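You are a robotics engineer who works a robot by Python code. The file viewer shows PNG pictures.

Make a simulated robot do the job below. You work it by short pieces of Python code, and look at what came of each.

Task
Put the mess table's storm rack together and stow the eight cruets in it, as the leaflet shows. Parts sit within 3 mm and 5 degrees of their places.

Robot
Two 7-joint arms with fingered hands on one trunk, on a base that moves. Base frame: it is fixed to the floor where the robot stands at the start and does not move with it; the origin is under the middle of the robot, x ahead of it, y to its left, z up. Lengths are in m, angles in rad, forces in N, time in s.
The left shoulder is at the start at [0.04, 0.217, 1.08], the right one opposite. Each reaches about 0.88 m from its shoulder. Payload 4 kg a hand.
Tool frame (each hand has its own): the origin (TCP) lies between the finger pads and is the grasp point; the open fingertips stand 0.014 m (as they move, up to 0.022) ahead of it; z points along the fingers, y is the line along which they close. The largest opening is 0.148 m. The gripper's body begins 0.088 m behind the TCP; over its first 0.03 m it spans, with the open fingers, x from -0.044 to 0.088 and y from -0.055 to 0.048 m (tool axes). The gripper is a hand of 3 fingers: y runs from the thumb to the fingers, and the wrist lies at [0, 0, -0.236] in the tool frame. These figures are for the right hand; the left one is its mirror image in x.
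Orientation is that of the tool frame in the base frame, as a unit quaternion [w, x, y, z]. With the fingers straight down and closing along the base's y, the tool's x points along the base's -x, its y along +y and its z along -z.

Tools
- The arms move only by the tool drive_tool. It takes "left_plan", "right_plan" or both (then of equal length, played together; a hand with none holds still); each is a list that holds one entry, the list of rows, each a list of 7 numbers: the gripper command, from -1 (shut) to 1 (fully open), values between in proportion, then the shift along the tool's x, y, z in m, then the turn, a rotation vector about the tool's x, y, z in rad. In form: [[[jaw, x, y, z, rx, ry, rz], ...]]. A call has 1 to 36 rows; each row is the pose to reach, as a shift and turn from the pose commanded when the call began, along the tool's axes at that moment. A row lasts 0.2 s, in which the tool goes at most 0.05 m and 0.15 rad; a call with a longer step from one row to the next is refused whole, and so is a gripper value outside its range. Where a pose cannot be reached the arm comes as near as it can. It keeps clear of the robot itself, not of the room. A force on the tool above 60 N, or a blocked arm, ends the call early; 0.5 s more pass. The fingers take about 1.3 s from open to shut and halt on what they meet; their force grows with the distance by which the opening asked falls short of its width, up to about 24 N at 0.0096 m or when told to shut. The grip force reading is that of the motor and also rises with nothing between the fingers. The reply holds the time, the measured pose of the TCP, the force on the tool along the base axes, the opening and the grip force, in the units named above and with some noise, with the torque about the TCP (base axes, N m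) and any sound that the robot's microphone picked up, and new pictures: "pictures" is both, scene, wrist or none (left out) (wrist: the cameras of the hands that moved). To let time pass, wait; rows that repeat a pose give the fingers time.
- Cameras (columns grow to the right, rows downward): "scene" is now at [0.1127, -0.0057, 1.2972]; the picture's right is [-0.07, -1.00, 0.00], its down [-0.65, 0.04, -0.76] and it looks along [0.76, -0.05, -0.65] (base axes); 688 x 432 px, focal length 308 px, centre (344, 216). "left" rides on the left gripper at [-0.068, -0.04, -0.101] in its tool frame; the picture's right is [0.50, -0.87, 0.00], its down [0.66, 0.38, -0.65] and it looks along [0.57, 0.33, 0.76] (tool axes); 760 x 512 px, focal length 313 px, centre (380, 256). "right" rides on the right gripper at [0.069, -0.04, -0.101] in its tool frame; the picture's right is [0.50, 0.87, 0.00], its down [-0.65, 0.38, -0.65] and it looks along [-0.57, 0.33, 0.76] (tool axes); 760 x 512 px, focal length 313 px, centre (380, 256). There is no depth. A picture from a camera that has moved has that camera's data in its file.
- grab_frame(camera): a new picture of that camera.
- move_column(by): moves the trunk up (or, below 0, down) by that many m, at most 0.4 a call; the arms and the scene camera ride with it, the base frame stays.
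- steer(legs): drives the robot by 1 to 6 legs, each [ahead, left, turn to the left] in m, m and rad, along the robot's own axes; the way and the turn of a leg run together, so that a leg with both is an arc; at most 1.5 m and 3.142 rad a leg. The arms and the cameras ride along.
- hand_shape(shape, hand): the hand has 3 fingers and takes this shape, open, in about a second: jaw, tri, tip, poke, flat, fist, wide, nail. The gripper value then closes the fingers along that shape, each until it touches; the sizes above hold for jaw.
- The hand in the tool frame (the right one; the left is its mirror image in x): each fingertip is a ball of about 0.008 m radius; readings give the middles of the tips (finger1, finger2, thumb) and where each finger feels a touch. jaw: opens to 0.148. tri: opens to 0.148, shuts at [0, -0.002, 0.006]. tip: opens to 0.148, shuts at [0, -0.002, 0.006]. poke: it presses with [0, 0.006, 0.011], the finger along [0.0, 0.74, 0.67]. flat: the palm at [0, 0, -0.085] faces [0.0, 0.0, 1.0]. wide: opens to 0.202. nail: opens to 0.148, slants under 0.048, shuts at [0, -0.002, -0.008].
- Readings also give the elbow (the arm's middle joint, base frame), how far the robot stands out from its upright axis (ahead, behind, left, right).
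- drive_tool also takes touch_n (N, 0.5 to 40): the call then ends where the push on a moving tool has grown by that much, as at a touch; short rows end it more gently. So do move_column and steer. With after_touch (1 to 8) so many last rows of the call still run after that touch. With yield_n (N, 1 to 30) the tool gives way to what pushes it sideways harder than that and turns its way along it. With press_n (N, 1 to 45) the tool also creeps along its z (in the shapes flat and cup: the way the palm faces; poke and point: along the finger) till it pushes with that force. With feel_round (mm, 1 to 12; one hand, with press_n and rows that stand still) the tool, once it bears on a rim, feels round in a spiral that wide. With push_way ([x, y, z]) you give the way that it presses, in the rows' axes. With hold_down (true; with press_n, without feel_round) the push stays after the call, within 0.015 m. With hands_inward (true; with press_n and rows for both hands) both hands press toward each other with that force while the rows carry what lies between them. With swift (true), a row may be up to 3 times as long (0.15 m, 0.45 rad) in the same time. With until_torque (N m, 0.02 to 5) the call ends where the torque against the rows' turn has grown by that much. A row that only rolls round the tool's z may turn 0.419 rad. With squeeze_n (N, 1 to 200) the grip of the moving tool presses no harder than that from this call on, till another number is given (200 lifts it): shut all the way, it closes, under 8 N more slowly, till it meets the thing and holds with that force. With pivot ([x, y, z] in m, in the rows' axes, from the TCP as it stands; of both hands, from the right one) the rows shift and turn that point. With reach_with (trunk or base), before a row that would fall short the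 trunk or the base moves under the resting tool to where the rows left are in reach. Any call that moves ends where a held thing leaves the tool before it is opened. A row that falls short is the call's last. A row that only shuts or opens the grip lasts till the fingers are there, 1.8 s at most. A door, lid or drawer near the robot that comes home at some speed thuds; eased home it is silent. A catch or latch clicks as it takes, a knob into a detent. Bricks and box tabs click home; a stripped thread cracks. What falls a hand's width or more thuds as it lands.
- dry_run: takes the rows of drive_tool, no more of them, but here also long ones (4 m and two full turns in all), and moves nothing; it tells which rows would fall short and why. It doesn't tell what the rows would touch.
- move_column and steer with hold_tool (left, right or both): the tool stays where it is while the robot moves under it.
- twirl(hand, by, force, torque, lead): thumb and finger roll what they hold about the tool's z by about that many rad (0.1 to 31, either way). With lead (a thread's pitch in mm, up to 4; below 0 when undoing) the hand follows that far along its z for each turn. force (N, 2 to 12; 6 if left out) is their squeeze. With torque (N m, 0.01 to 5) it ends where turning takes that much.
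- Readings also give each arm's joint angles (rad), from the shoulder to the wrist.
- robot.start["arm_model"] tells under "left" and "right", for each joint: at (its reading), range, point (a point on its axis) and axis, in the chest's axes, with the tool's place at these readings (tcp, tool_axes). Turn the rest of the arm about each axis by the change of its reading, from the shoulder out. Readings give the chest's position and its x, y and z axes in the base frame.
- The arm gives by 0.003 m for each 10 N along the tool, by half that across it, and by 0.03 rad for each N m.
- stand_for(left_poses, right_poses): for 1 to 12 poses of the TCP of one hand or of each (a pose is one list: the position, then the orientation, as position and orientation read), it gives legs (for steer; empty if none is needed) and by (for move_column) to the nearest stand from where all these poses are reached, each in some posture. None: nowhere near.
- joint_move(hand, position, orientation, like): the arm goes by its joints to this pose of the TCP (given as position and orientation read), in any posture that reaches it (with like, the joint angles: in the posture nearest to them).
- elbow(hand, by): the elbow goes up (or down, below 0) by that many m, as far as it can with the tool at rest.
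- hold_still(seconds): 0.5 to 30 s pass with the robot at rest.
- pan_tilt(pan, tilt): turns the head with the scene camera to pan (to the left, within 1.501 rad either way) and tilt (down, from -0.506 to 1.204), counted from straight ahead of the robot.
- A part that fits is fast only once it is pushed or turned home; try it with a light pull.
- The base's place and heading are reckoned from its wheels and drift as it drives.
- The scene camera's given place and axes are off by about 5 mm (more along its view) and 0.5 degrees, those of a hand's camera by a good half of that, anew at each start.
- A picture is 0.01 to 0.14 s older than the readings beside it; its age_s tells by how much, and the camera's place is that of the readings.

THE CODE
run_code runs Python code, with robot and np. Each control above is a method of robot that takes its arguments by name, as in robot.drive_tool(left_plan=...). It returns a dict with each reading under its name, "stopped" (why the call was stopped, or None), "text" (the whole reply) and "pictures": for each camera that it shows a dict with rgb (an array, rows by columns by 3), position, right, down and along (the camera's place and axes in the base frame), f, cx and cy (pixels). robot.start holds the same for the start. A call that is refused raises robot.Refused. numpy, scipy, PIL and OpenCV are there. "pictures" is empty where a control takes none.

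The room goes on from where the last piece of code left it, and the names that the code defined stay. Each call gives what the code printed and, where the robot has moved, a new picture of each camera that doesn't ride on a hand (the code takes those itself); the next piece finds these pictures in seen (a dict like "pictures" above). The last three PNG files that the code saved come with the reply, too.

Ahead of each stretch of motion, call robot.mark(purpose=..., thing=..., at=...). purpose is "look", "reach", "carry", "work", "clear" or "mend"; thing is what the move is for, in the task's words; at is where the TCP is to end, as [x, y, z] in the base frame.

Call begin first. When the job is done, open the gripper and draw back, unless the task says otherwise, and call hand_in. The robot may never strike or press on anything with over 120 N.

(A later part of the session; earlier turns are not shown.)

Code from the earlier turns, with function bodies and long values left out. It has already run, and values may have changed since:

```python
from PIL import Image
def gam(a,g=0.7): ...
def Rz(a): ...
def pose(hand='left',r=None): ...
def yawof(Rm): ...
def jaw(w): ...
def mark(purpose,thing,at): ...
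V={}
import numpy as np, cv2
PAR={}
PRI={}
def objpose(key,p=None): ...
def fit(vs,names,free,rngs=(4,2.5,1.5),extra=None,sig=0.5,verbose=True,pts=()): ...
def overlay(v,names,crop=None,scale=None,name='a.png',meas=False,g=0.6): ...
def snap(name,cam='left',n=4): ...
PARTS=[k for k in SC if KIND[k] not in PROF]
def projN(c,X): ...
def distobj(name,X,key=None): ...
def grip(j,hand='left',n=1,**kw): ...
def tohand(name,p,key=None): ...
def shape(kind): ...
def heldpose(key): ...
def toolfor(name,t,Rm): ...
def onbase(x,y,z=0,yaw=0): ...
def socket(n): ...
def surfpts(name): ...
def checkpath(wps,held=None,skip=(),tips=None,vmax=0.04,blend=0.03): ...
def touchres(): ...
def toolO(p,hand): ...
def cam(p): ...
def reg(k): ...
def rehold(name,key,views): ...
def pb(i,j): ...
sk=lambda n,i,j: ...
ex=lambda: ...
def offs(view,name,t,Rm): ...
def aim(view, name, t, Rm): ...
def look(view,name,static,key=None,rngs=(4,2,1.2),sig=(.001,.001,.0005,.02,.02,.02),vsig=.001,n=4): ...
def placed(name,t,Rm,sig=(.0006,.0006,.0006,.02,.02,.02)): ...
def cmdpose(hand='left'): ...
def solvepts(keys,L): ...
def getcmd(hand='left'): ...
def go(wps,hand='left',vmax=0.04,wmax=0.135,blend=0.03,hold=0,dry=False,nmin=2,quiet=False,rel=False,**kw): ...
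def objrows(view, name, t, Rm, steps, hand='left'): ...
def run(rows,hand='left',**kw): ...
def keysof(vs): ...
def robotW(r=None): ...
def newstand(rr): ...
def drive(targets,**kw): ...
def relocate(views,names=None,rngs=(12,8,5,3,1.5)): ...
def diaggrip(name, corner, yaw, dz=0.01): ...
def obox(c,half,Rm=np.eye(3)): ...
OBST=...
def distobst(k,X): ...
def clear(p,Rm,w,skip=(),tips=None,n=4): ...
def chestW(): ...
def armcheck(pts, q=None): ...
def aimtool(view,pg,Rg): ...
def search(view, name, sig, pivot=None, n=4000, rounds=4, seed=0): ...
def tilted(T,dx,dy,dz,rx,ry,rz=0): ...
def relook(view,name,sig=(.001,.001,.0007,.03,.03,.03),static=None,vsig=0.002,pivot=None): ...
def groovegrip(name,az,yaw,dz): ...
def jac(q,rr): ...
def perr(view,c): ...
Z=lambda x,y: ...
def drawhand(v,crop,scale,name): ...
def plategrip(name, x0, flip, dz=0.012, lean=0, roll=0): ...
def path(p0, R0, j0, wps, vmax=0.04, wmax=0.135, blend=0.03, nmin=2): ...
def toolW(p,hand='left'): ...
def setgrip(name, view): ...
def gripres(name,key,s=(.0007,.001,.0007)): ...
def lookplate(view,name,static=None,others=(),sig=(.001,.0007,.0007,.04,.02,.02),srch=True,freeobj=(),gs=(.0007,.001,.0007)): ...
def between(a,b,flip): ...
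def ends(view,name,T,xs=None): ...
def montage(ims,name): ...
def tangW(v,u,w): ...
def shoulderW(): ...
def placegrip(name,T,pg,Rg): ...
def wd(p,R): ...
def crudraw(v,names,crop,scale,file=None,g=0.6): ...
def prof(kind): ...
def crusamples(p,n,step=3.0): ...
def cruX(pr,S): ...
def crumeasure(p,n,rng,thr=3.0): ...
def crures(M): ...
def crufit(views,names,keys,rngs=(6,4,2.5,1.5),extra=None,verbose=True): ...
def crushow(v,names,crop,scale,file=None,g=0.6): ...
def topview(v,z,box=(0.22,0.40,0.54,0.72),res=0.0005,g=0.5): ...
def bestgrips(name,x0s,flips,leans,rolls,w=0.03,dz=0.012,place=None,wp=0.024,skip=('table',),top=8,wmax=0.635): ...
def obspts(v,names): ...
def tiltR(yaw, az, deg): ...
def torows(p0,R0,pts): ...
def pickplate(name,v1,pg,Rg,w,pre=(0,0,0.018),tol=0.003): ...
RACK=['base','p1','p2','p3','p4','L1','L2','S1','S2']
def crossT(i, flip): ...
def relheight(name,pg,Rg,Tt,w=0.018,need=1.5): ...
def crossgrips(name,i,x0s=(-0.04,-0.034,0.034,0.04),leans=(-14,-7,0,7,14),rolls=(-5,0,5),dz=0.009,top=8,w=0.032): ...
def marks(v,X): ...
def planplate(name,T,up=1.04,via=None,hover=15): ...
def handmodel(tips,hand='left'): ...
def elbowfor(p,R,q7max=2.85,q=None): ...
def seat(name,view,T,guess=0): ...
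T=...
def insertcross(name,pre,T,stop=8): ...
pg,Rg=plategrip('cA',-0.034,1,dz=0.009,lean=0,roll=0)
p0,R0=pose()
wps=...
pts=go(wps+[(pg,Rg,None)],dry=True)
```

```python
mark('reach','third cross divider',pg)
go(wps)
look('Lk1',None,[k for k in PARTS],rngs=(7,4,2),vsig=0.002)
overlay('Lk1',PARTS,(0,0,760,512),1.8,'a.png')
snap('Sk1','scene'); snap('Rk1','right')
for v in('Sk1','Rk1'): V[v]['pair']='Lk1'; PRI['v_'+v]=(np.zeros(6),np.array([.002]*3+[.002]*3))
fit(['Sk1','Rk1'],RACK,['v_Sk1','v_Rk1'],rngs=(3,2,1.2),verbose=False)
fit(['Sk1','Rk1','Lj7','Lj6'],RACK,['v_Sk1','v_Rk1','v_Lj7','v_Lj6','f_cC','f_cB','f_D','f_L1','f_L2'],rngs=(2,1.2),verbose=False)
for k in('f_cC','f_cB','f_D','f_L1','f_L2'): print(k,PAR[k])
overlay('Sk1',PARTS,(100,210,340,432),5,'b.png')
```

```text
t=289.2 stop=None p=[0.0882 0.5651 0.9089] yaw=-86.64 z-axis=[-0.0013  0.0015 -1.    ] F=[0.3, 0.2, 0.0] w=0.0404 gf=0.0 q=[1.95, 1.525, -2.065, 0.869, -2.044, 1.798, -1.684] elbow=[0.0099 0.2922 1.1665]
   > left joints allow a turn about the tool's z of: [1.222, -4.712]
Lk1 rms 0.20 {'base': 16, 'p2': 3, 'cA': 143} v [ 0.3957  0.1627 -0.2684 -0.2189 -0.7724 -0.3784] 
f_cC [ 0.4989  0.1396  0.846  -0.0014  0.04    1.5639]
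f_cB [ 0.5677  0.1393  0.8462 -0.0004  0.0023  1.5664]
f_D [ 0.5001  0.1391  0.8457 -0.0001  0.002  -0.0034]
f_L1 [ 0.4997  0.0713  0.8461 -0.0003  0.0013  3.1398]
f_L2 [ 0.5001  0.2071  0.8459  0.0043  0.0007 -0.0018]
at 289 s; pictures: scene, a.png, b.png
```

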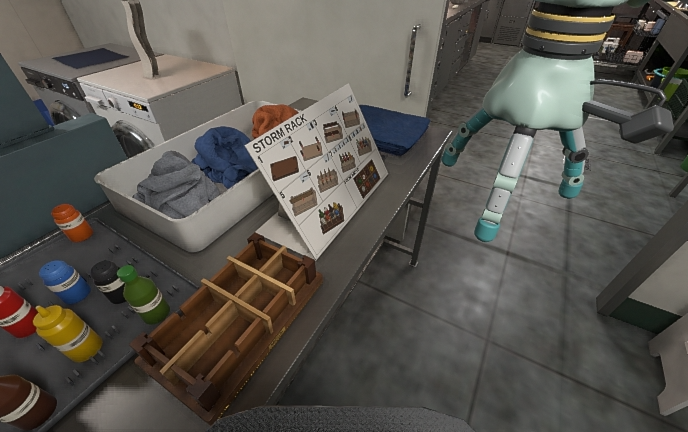

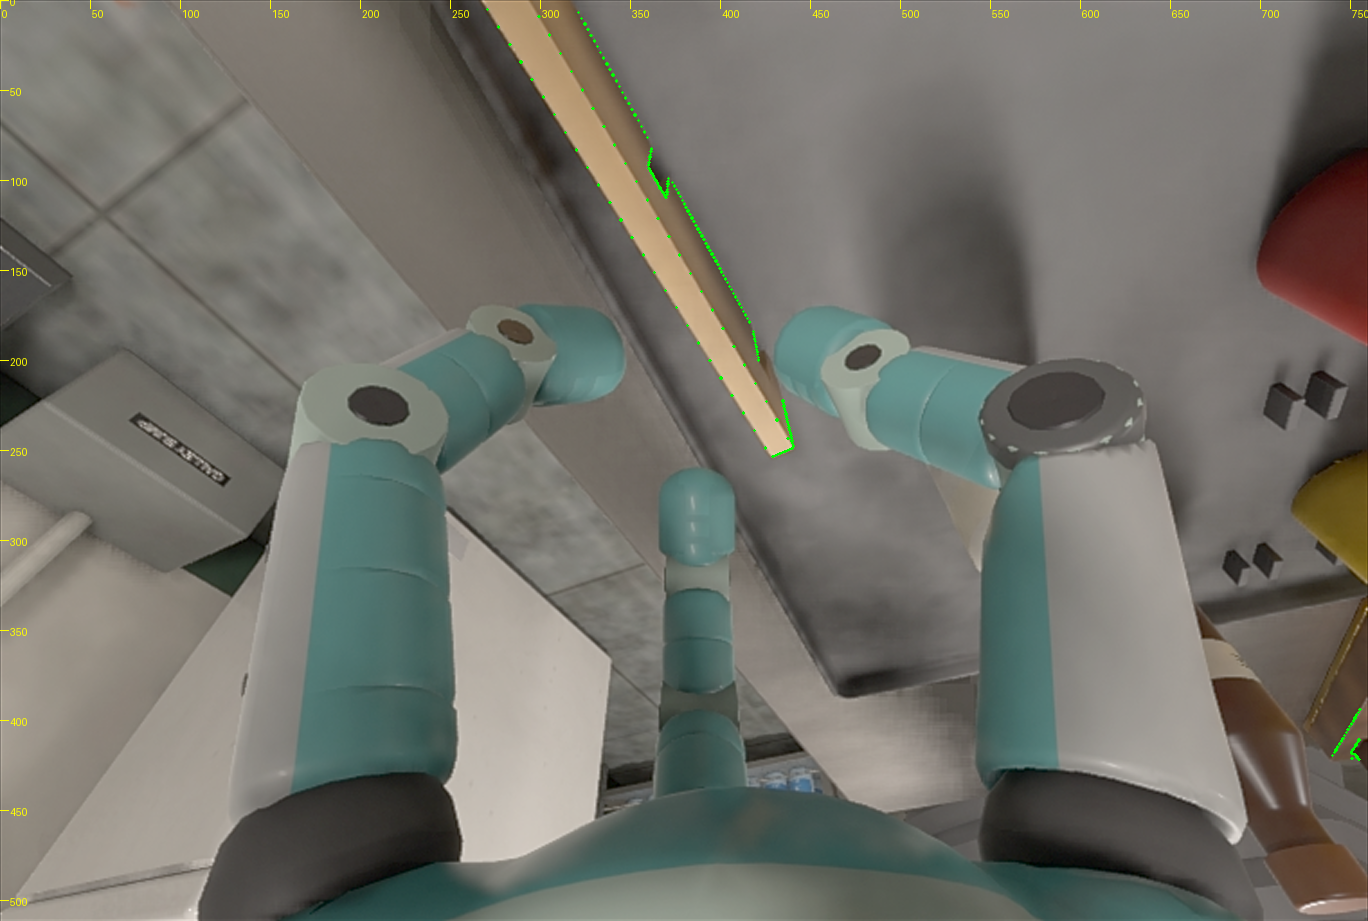

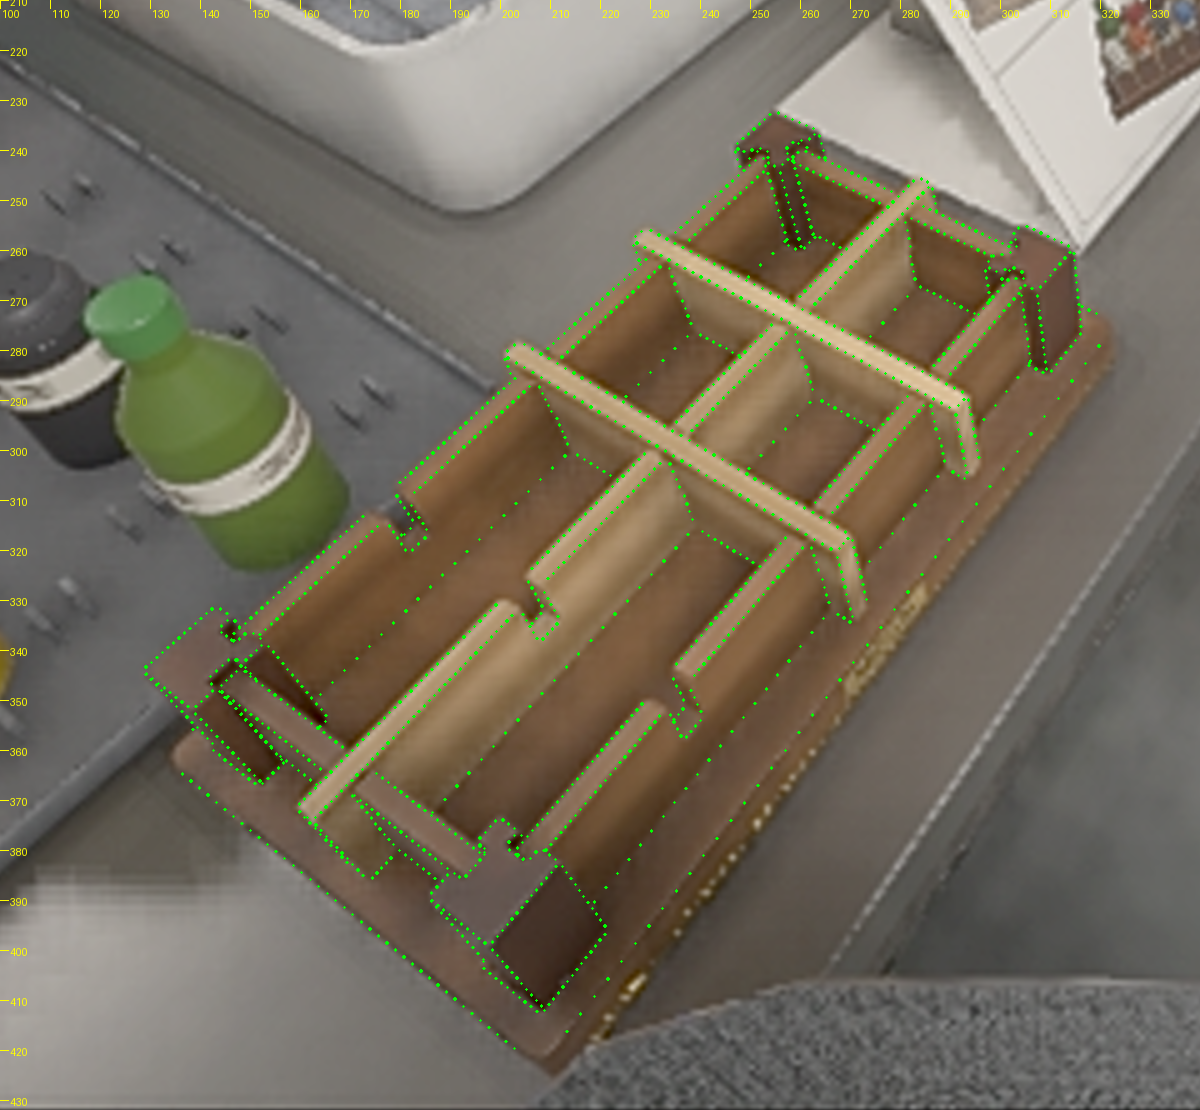

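```python
if pickplate('cA','Lk1',pg,Rg,0.04,pre=(0,-0.001,0.018)):
    T=crossT(-1,0); wps=planplate('cA',T,up=1.045)
```

```text
t=290.8 stop=None p=[0.0889 0.5681 0.8692] yaw=-86.64 z-axis=[ 0.  0. -1.] F=[-0.1, -0.3, 0.3] w=0.0404 gf=0.1 q=[1.784, 1.487, -2.1, 0.812, -1.817, 1.613, -1.646] elbow=[0.02   0.2977 1.1604]
   > left joints allow a turn about the tool's z of: [1.222, -4.538]
Lk2 rms 0.21 {'cA': 185} v [-0.3732  0.2982 -0.2597 -0.6095  0.1739 -1.4899] 
error [-0.0009  0.001   0.0005]
(array([-0.0329,  0.    ,  0.0398]), array([ 0.   , -0.004,  0.005]))
t=292.7 stop=None p=[0.0884 0.5679 0.8695] yaw=-86.64 z-axis=[-0.0013  0.0015 -1.    ] F=[0.5, 0.3, 0.9] w=0.01 gf=0.1 q=[1.785, 1.491, -2.1, 0.813, -1.819, 1.614, -1.646] elbow=[0.0179 0.2976 1.1576]
   > left_mean force: [0.13, -0.12, 0.1]
   > left_touch: [[-0.0089, -0.0002, 0.0072], -, [0.0004, -0.0078, 0.0073]]
   > right_mean force: [0.15, 0.11, -0.03]
   > left joints allow a turn about the tool's z of: [1.222, -4.538]
   tips [[-0.0089, 0.0068, 0.0071], [0.014, 0.009, 0.006], [-0.0002, -0.0146, 0.0069]] torque [-0.02, -0.02, -0.02]
t=293.5 stop=None p=[0.0885 0.5679 0.8692] yaw=-86.80 z-axis=[-0.0013  0.0015 -1.    ] F=[0.3, 0.0, -0.2] w=0.0094 gf=23.8 q=[1.785, 1.491, -2.1, 0.815, -1.819, 1.613, -1.646] elbow=[0.0179 0.2976 1.1576]
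   > left_mean force: [-0.08, 0.56, 0.34]
   > left_touch: [-, -, [-0.0003, -0.0084, 0.0049]]
   > right_mean force: [-0.23, 0.15, 0.19]
   > left joints allow a turn about the tool's z of: [1.222, -4.538]
   tips [[-0.0037, 0.0051, 0.0034], [0.0064, 0.0057, 0.0028], [0.0006, -0.0125, 0.0054]] torque [0.03, -0.01, 0.0]
numpy/_core/fromnumeric.py:3860: RuntimeWarning: Mean of empty slice.
  return _methods._mean(a, axis=axis, dtype=dtype,
numpy/_core/_methods.py:144: RuntimeWarning: invalid value encountered in scalar divide
  ret = ret.dtype.type(ret / rcount)
Lk3 rms nan {} v [0. 0. 0. 0. 0. 0.] 
Lk3 rms nan {} v [0. 0. 0. 0. 0. 0.] 
   Lk3 rms 0.18 {'cA': 150}
   held [-0.0319  0.0024 -0.0438 -0.0378 -0.0148 -3.1312] slip [ 0.4475 -0.2141 -1.443 ]
(array([0.089 , 0.5999, 0.8254]), array([[-0.0672, -0.9971,  0.0368],
       [ 0.9976, -0.0666,  0.0163],
       [-0.0138,  0.0378,  0.9992]]))
[0.4276 0.1068 0.9512] -90.75980552936531 [ 0.038   0.0142 -0.9992]
  clear ('cA', 'L1') (14.8, array([0.428, 0.107, 0.951]))
  clear ('cA', 'D') (14.9, array([0.428, 0.107, 0.951]))
  clear ('cA', 'L2') (15.0, array([0.428, 0.107, 0.951]))
  clear ('hand', 'table') (32.7, array([0.088, 0.568, 0.871]))
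  clear ('cA', 'yellow') (34.1, array([0.31 , 0.258, 1.045]))
  clear ('cA', 'brown') (42.0, array([0.228, 0.366, 1.045]))
27 rows: every row is in reach
  arm: least clearance (np.float64(0.13), 'box') ik error 0.0002 last q [ 1.95  0.86 -1.96  2.36 -1.97  1.58  0.45] elbow [0.2317 0.3016 1.2489]
at 294 s; pictures: scene, a.png
```

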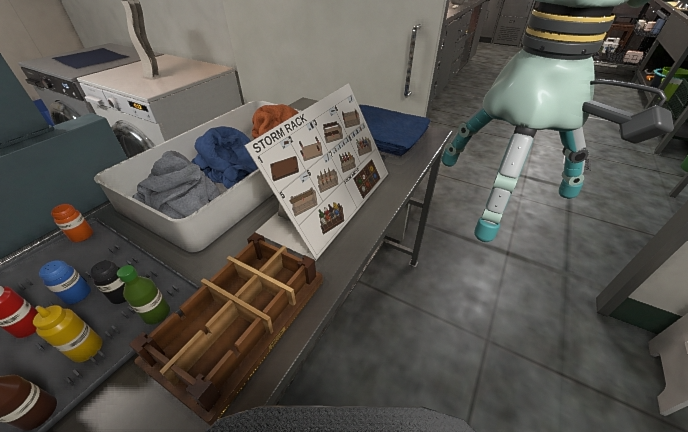

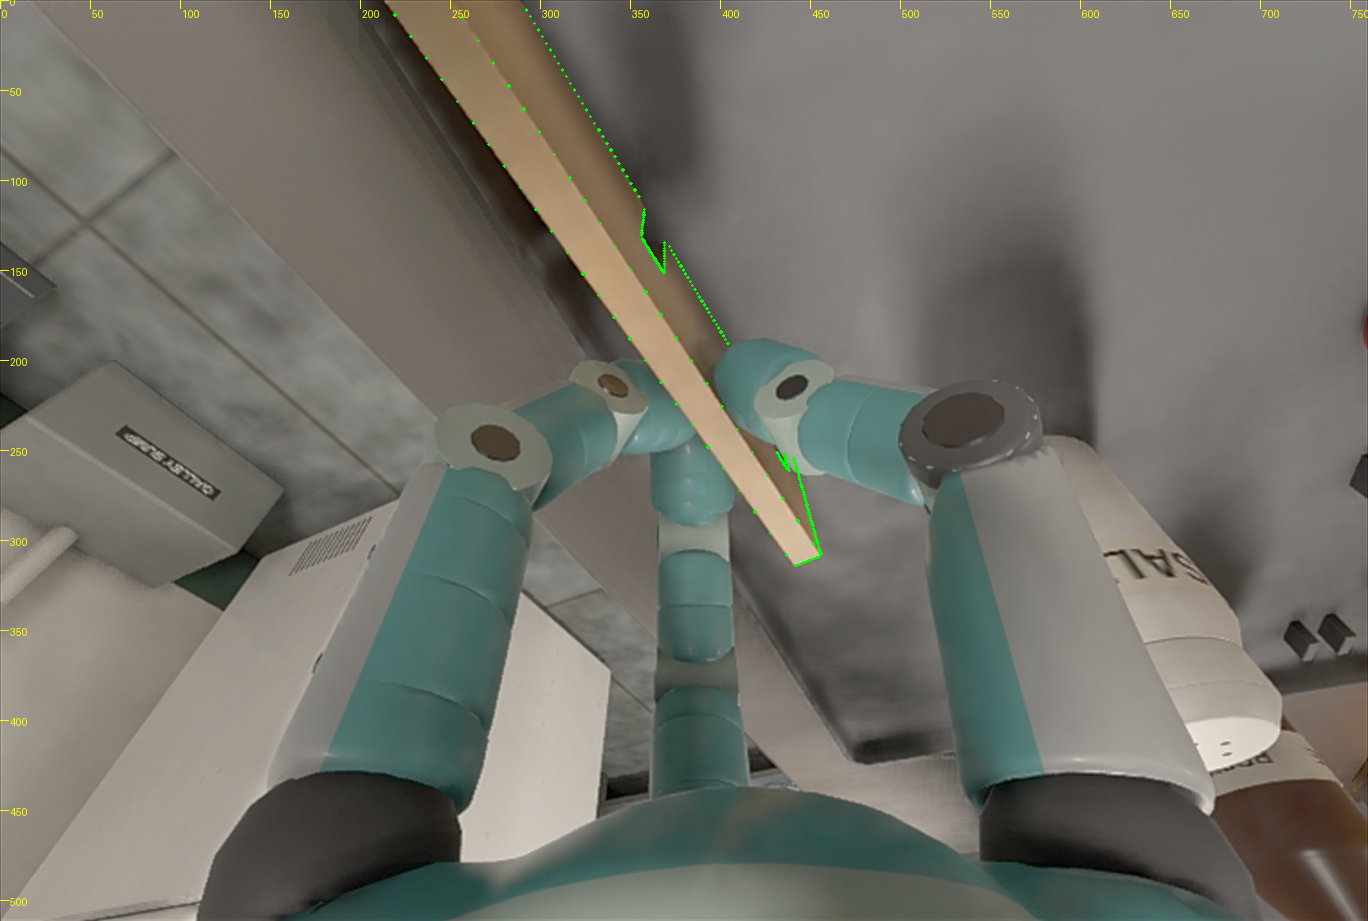

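```python
mark('carry','third cross divider',toolfor('cA',*T)[0])
go(wps)
lookplate('Lk4','cA',others=('scene','right'),sig=(.001,.0007,.0007,.03,.04,.02))
ends('Lk4','cA',tilted(T,0,0,47.2+15,0,0),xs=(-0.068,0,0.068)); print(getcmd()[0]-pose()[0])
overlay('Lk4',PARTS,(0,0,760,512),1.8,'a.png'); overlay('Sk4',PARTS,(110,200,340,432),5,'b.png')
```

```text
t=300.3 stop=None p=[0.4283 0.1065 0.9498] yaw=-90.70 z-axis=[ 0.0391  0.0147 -0.9991] F=[0.2, -0.3, -0.5] w=0.0094 gf=24.0 q=[1.637, 0.908, -1.555, 2.386, -2.159, 1.922, 0.33] elbow=[0.2322 0.3117 1.1816]
   > left_touch: [-, -, [0.0002, -0.0081, 0.0051]]
   > left joints allow a turn about the tool's z of: [3.491, -3.316]
Lk4 rms 0.43 {'base': 17, 'p1': 209, 'p2': 13, 'p3': 10, 'L1': 186, 'L2': 53, 'S1': 142, 'D': 197, 'cB': 59, 'cC': 81} v [-0.7439  0.2279  0.3575  0.6047  2.3601  0.3092] 
   Lk4 rms 0.36 {'base': 12, 'p1': 201, 'p2': 12, 'p3': 10, 'L1': 184, 'L2': 51, 'S1': 140, 'D': 195, 'cB': 59, 'cC': 77, 'cA': 157}
   Sk4 rms 0.22 {'base': 98, 'p1': 28, 'p2': 33, 'p3': 32, 'p4': 30, 'L1': 134, 'L2': 38, 'S1': 40, 'S2': 40, 'D': 118, 'cB': 83, 'cC': 53, 'cA': 48}
   Rk4 rms 0.24 {'base': 63, 'p2': 55, 'p3': 29, 'p4': 25, 'L1': 66, 'L2': 29, 'S1': 14, 'S2': 10, 'D': 77, 'cB': 67}
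   held [-0.0309  0.002  -0.0448 -0.0279 -0.0476 -3.1101] slip [ 0.1159 -0.1484 -1.4193]
   x=-0.068 at [0.432 0.071 0.908] off [ 1.0403 -1.0311  0.0869]
   x=+0.000 at [0.432 0.139 0.908] off [-0.3956 -1.0823 -2.1166]
   x=+0.068 at [0.432 0.207 0.908] off [-1.8314 -1.1335 -4.3201]
   turn [-1.8518 -0.4902  1.2181]
[-0.0008  0.0004  0.0014]
at 300 s; pictures: scene, a.png, b.png
```

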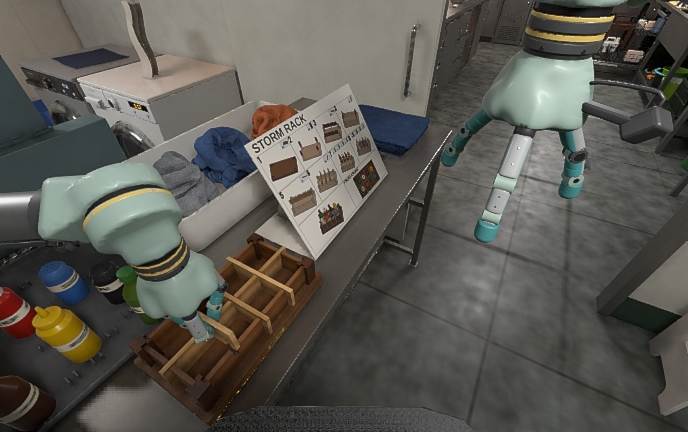

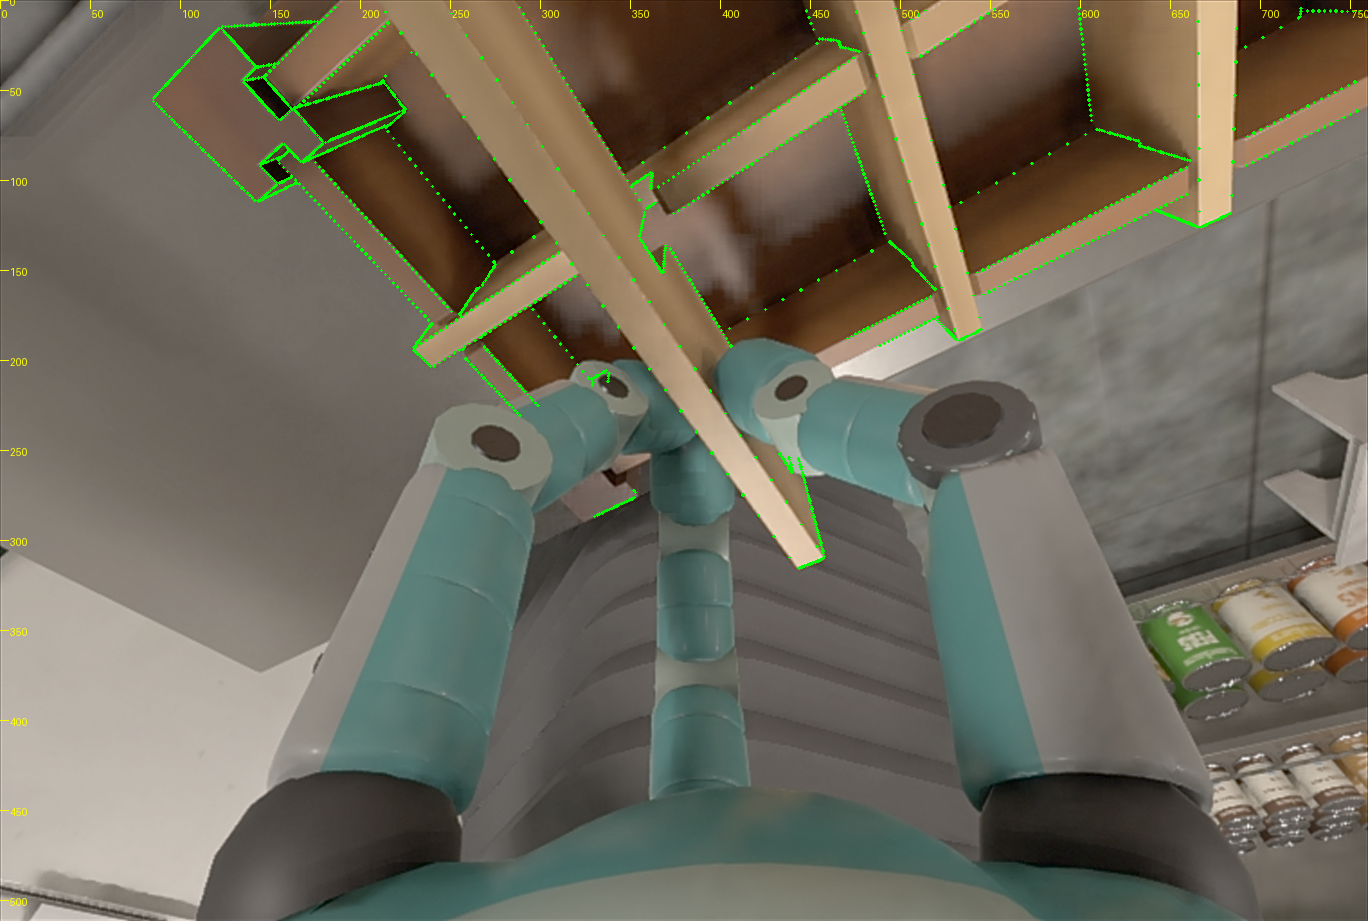

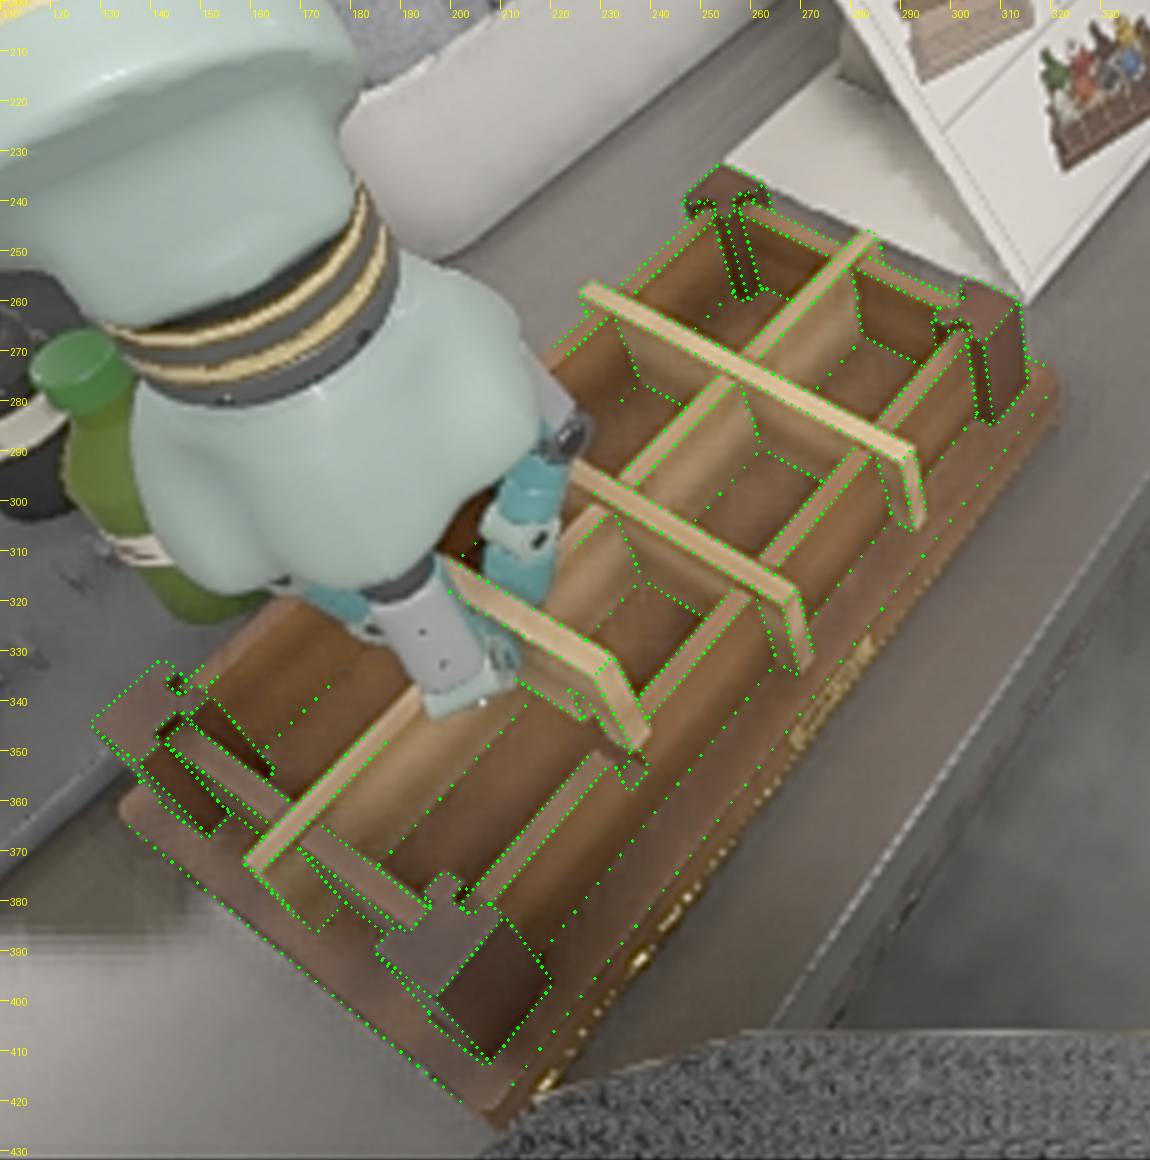

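```python
insertcross('cA','Lk',T,stop=8)
```

```text
t=301.5 stop=None p=[0.4275 0.1041 0.9398] yaw=-91.83 z-axis=[ 0.0297  0.0471 -0.9984] F=[-0.2, 0.8, -0.2] w=0.0094 gf=24.4 q=[1.627, 0.881, -1.587, 2.396, -2.206, 1.93, 0.342] elbow=[0.2417 0.3099 1.1797]
   > left_touch: [-, -, [-0.0002, -0.0068, 0.0061]]
   > left joints allow a turn about the tool's z of: [3.491, -3.142]
Lk5 rms 0.43 {'base': 13, 'p1': 225, 'p2': 23, 'L1': 166, 'L2': 56, 'S1': 132, 'D': 186, 'cB': 60, 'cC': 84} v [ 0.1057  1.1083 -0.4447 -0.5778  1.4153  0.4921] 
   Lk5 rms 0.37 {'base': 12, 'p1': 218, 'p2': 23, 'L1': 166, 'L2': 56, 'S1': 129, 'D': 186, 'cB': 60, 'cC': 84, 'cA': 157}
   Sk5 rms 0.23 {'base': 98, 'p1': 28, 'p2': 33, 'p3': 32, 'p4': 30, 'L1': 133, 'L2': 32, 'S1': 39, 'S2': 40, 'D': 108, 'cB': 80, 'cC': 48, 'cA': 46}
   Rk5 rms 0.23 {'base': 63, 'p2': 54, 'p3': 28, 'p4': 24, 'L1': 66, 'L2': 29, 'S1': 14, 'S2': 10, 'D': 76, 'cB': 67}
   held [-0.0308  0.002  -0.0449 -0.0278 -0.0483 -3.11  ] slip [ 0.1159 -0.1464 -1.4125]
   x=-0.068 at [0.432 0.071 0.897] off [-0.0059 -1.3146 -0.8789]
   x=+0.068 at [0.432 0.207 0.897] off [-0.3218 -1.3152 -1.093 ]
   turn [-0.0903  0.0474  0.133 ]
   lag [0.9024 2.1259 0.1116]
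t=304.2 stop=None p=[0.4277 0.1079 0.8982] yaw=-91.83 z-axis=[ 0.0305  0.0427 -0.9986] F=[-1.0, 0.0, -0.2] w=0.0094 gf=24.2 q=[1.532, 0.885, -1.642, 2.389, -2.311, 1.869, 0.367] elbow=[0.2394 0.3124 1.1528]
   > left_touch: [-, -, [0.0002, -0.0078, 0.005]]
   > left joints allow a turn about the tool's z of: [3.665, -3.142]
Lk6 rms 0.45 {'base': 16, 'p1': 285, 'p2': 104, 'L1': 140, 'L2': 44, 'S1': 113, 'D': 210, 'cB': 44, 'cC': 68} v [-0.2596 -0.757  -0.3709  3.0754  1.2025 -0.868 ] 
   Lk6 rms 0.34 {'base': 10, 'p1': 284, 'p2': 103, 'L1': 134, 'L2': 32, 'S1': 108, 'D': 207, 'cB': 44, 'cC': 68, 'cA': 124}
   Sk6 rms 0.23 {'base': 96, 'p1': 28, 'p2': 33, 'p3': 32, 'p4': 30, 'L1': 130, 'L2': 33, 'S1': 40, 'S2': 40, 'D': 95, 'cB': 82, 'cC': 40, 'cA': 35}
   Rk6 rms 0.23 {'base': 64, 'p2': 54, 'p3': 29, 'p4': 24, 'L1': 66, 'L2': 29, 'S1': 2, 'S2': 10, 'D': 71, 'cB': 67}
   held [-0.0306  0.0021 -0.0448 -0.0284 -0.0482 -3.1151] slip [ 0.3572 -0.1709 -1.4543]
   x=-0.068 at [0.432 0.071 0.846] off [-0.33    0.3492  8.8361]
   x=+0.068 at [0.432 0.207 0.846] off [0.109  0.3485 8.6513]
   turn [-0.0777  0.0797 -0.185 ]
[('D', 2.2), ('L1', 3.1)] [('D', 0.1), ('L1', 1.2)]
at 304 s; pictures: scene, a.png, b.png
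```

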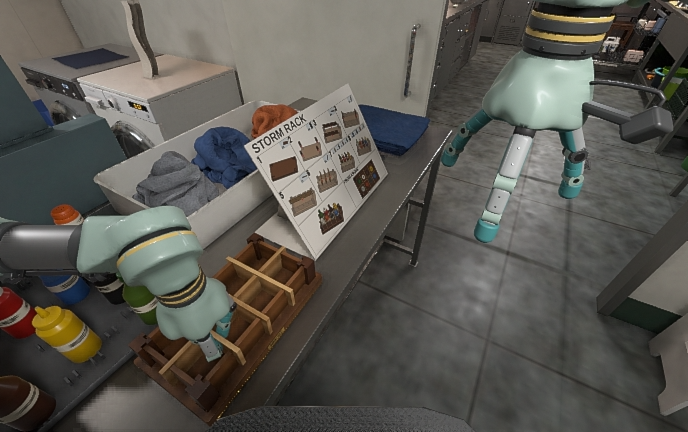

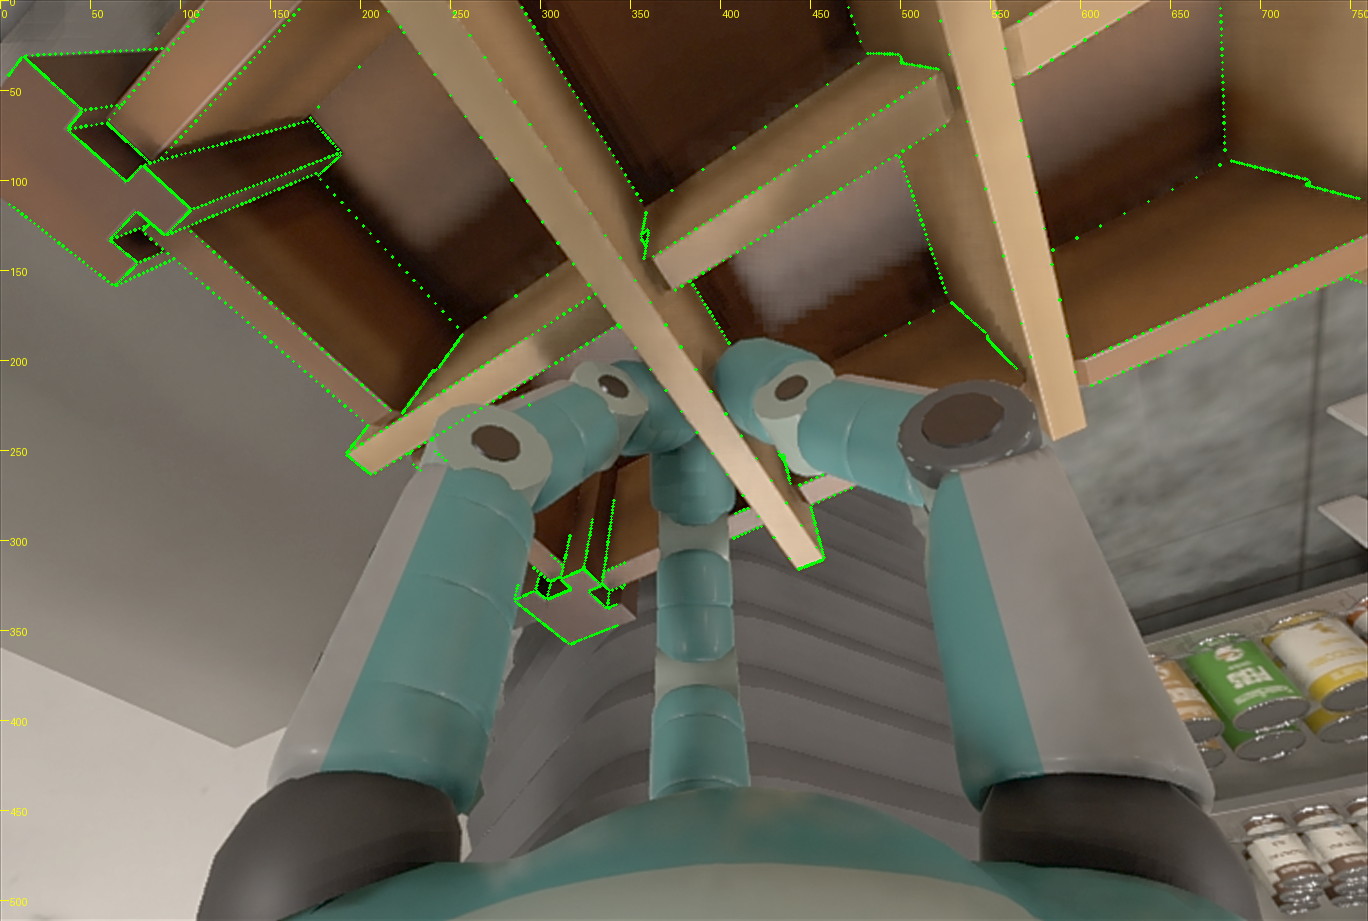

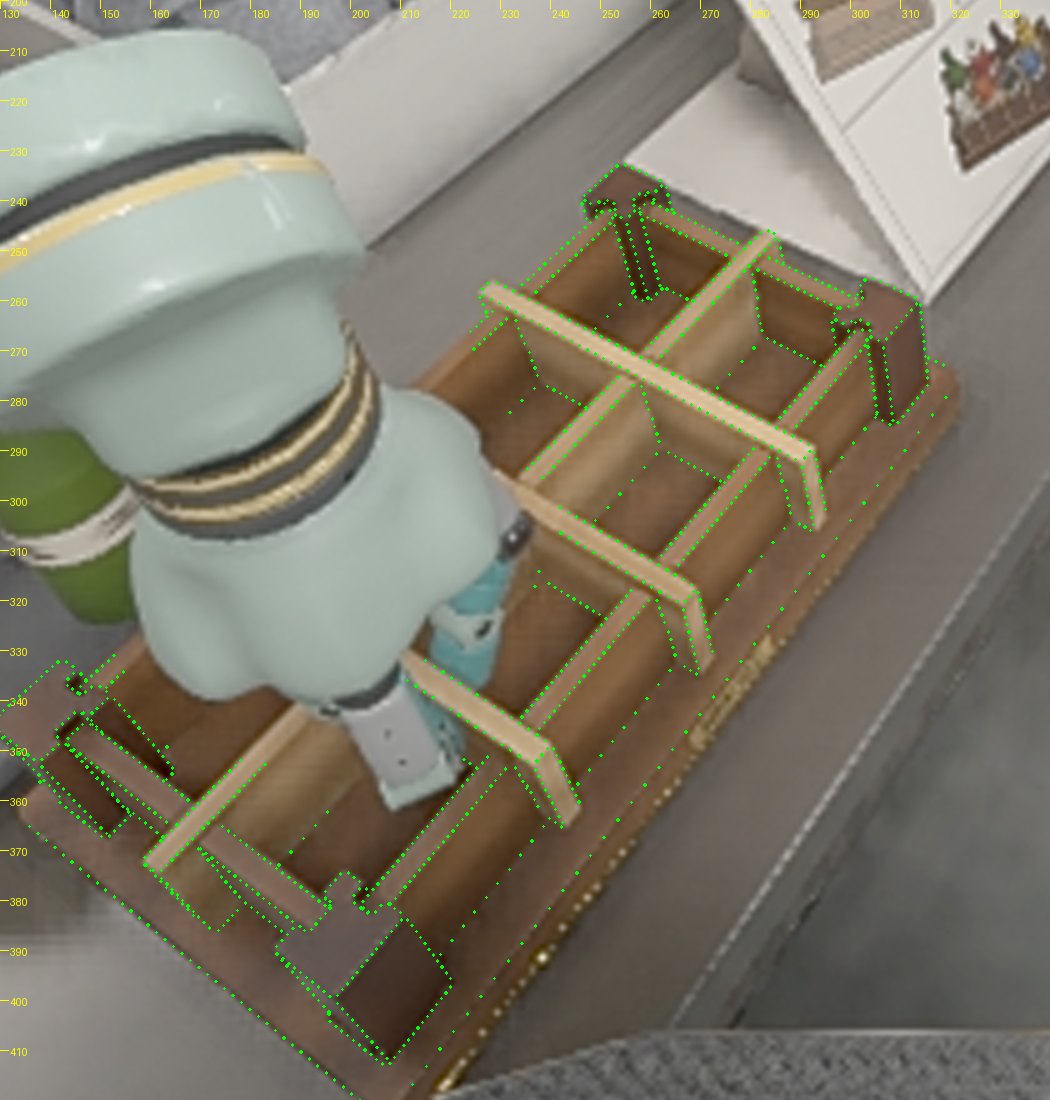

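```python
mark('clear','third cross divider',pose()[0]+[0,0,0.06])
grip(jaw(0.019))
seat('cA','Lk7',T); RACK.append('cA')
overlay('Sk7',PARTS,(110,200,340,432),4,'a.png')
# leaflet, rectified from the parked right hand's picture and from a close left-hand picture
def leaf(v,res=0.0004):
    c,h,Rm=OBST['leaflet']; xs=np.arange(-0.235,0.235,res); ys=np.arange(0.155,-0.155,-res); X,Y=np.meshgrid(xs,ys)
    q,zz=projN(cam(V[v]),np.stack([X,Y,0*X],-1)@Rm.T+c); q[zz<0.01]=-10
    return Image.fromarray(cv2.remap(gam(V[v]['rgb'],0.9),(q[...,0]-.5).astype(np.float32),(q[...,1]-.5).astype(np.float32),cv2.INTER_CUBIC))
leaf('Rk7').save('b.png'); leaf('Sk7').save('c.png')
```

```text
t=305.7 stop=None p=[0.4277 0.1081 0.8979] yaw=-91.83 z-axis=[ 0.0309  0.0455 -0.9985] F=[-0.1, 0.8, -0.4] w=0.0177 gf=0.1 q=[1.532, 0.885, -1.642, 2.389, -2.311, 1.869, 0.367] elbow=[0.2383 0.3109 1.153 ]
   > left_mean force: [0.16, -0.03, -0.13]
   > right_mean force: [-0.24, 0.08, -0.28]
   > left joints allow a turn about the tool's z of: [3.665, -3.142]
   tips [[-0.0139, 0.0097, 0.0065], [0.0139, 0.0071, 0.0056], [0.0004, -0.0182, 0.0059]] torque [0.01, -0.01, 0.03]
   x=-0.068 at [0.432 0.071 0.846] off [-0.6528 -0.4349  0.3366]
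   x=+0.068 at [0.432 0.207 0.846] off [ 0.2593 -0.4377  0.2445]
   turn [-0.0355  1.0682 -0.3846]
at 306 s; pictures: scene, a.png, b.png, c.png
```

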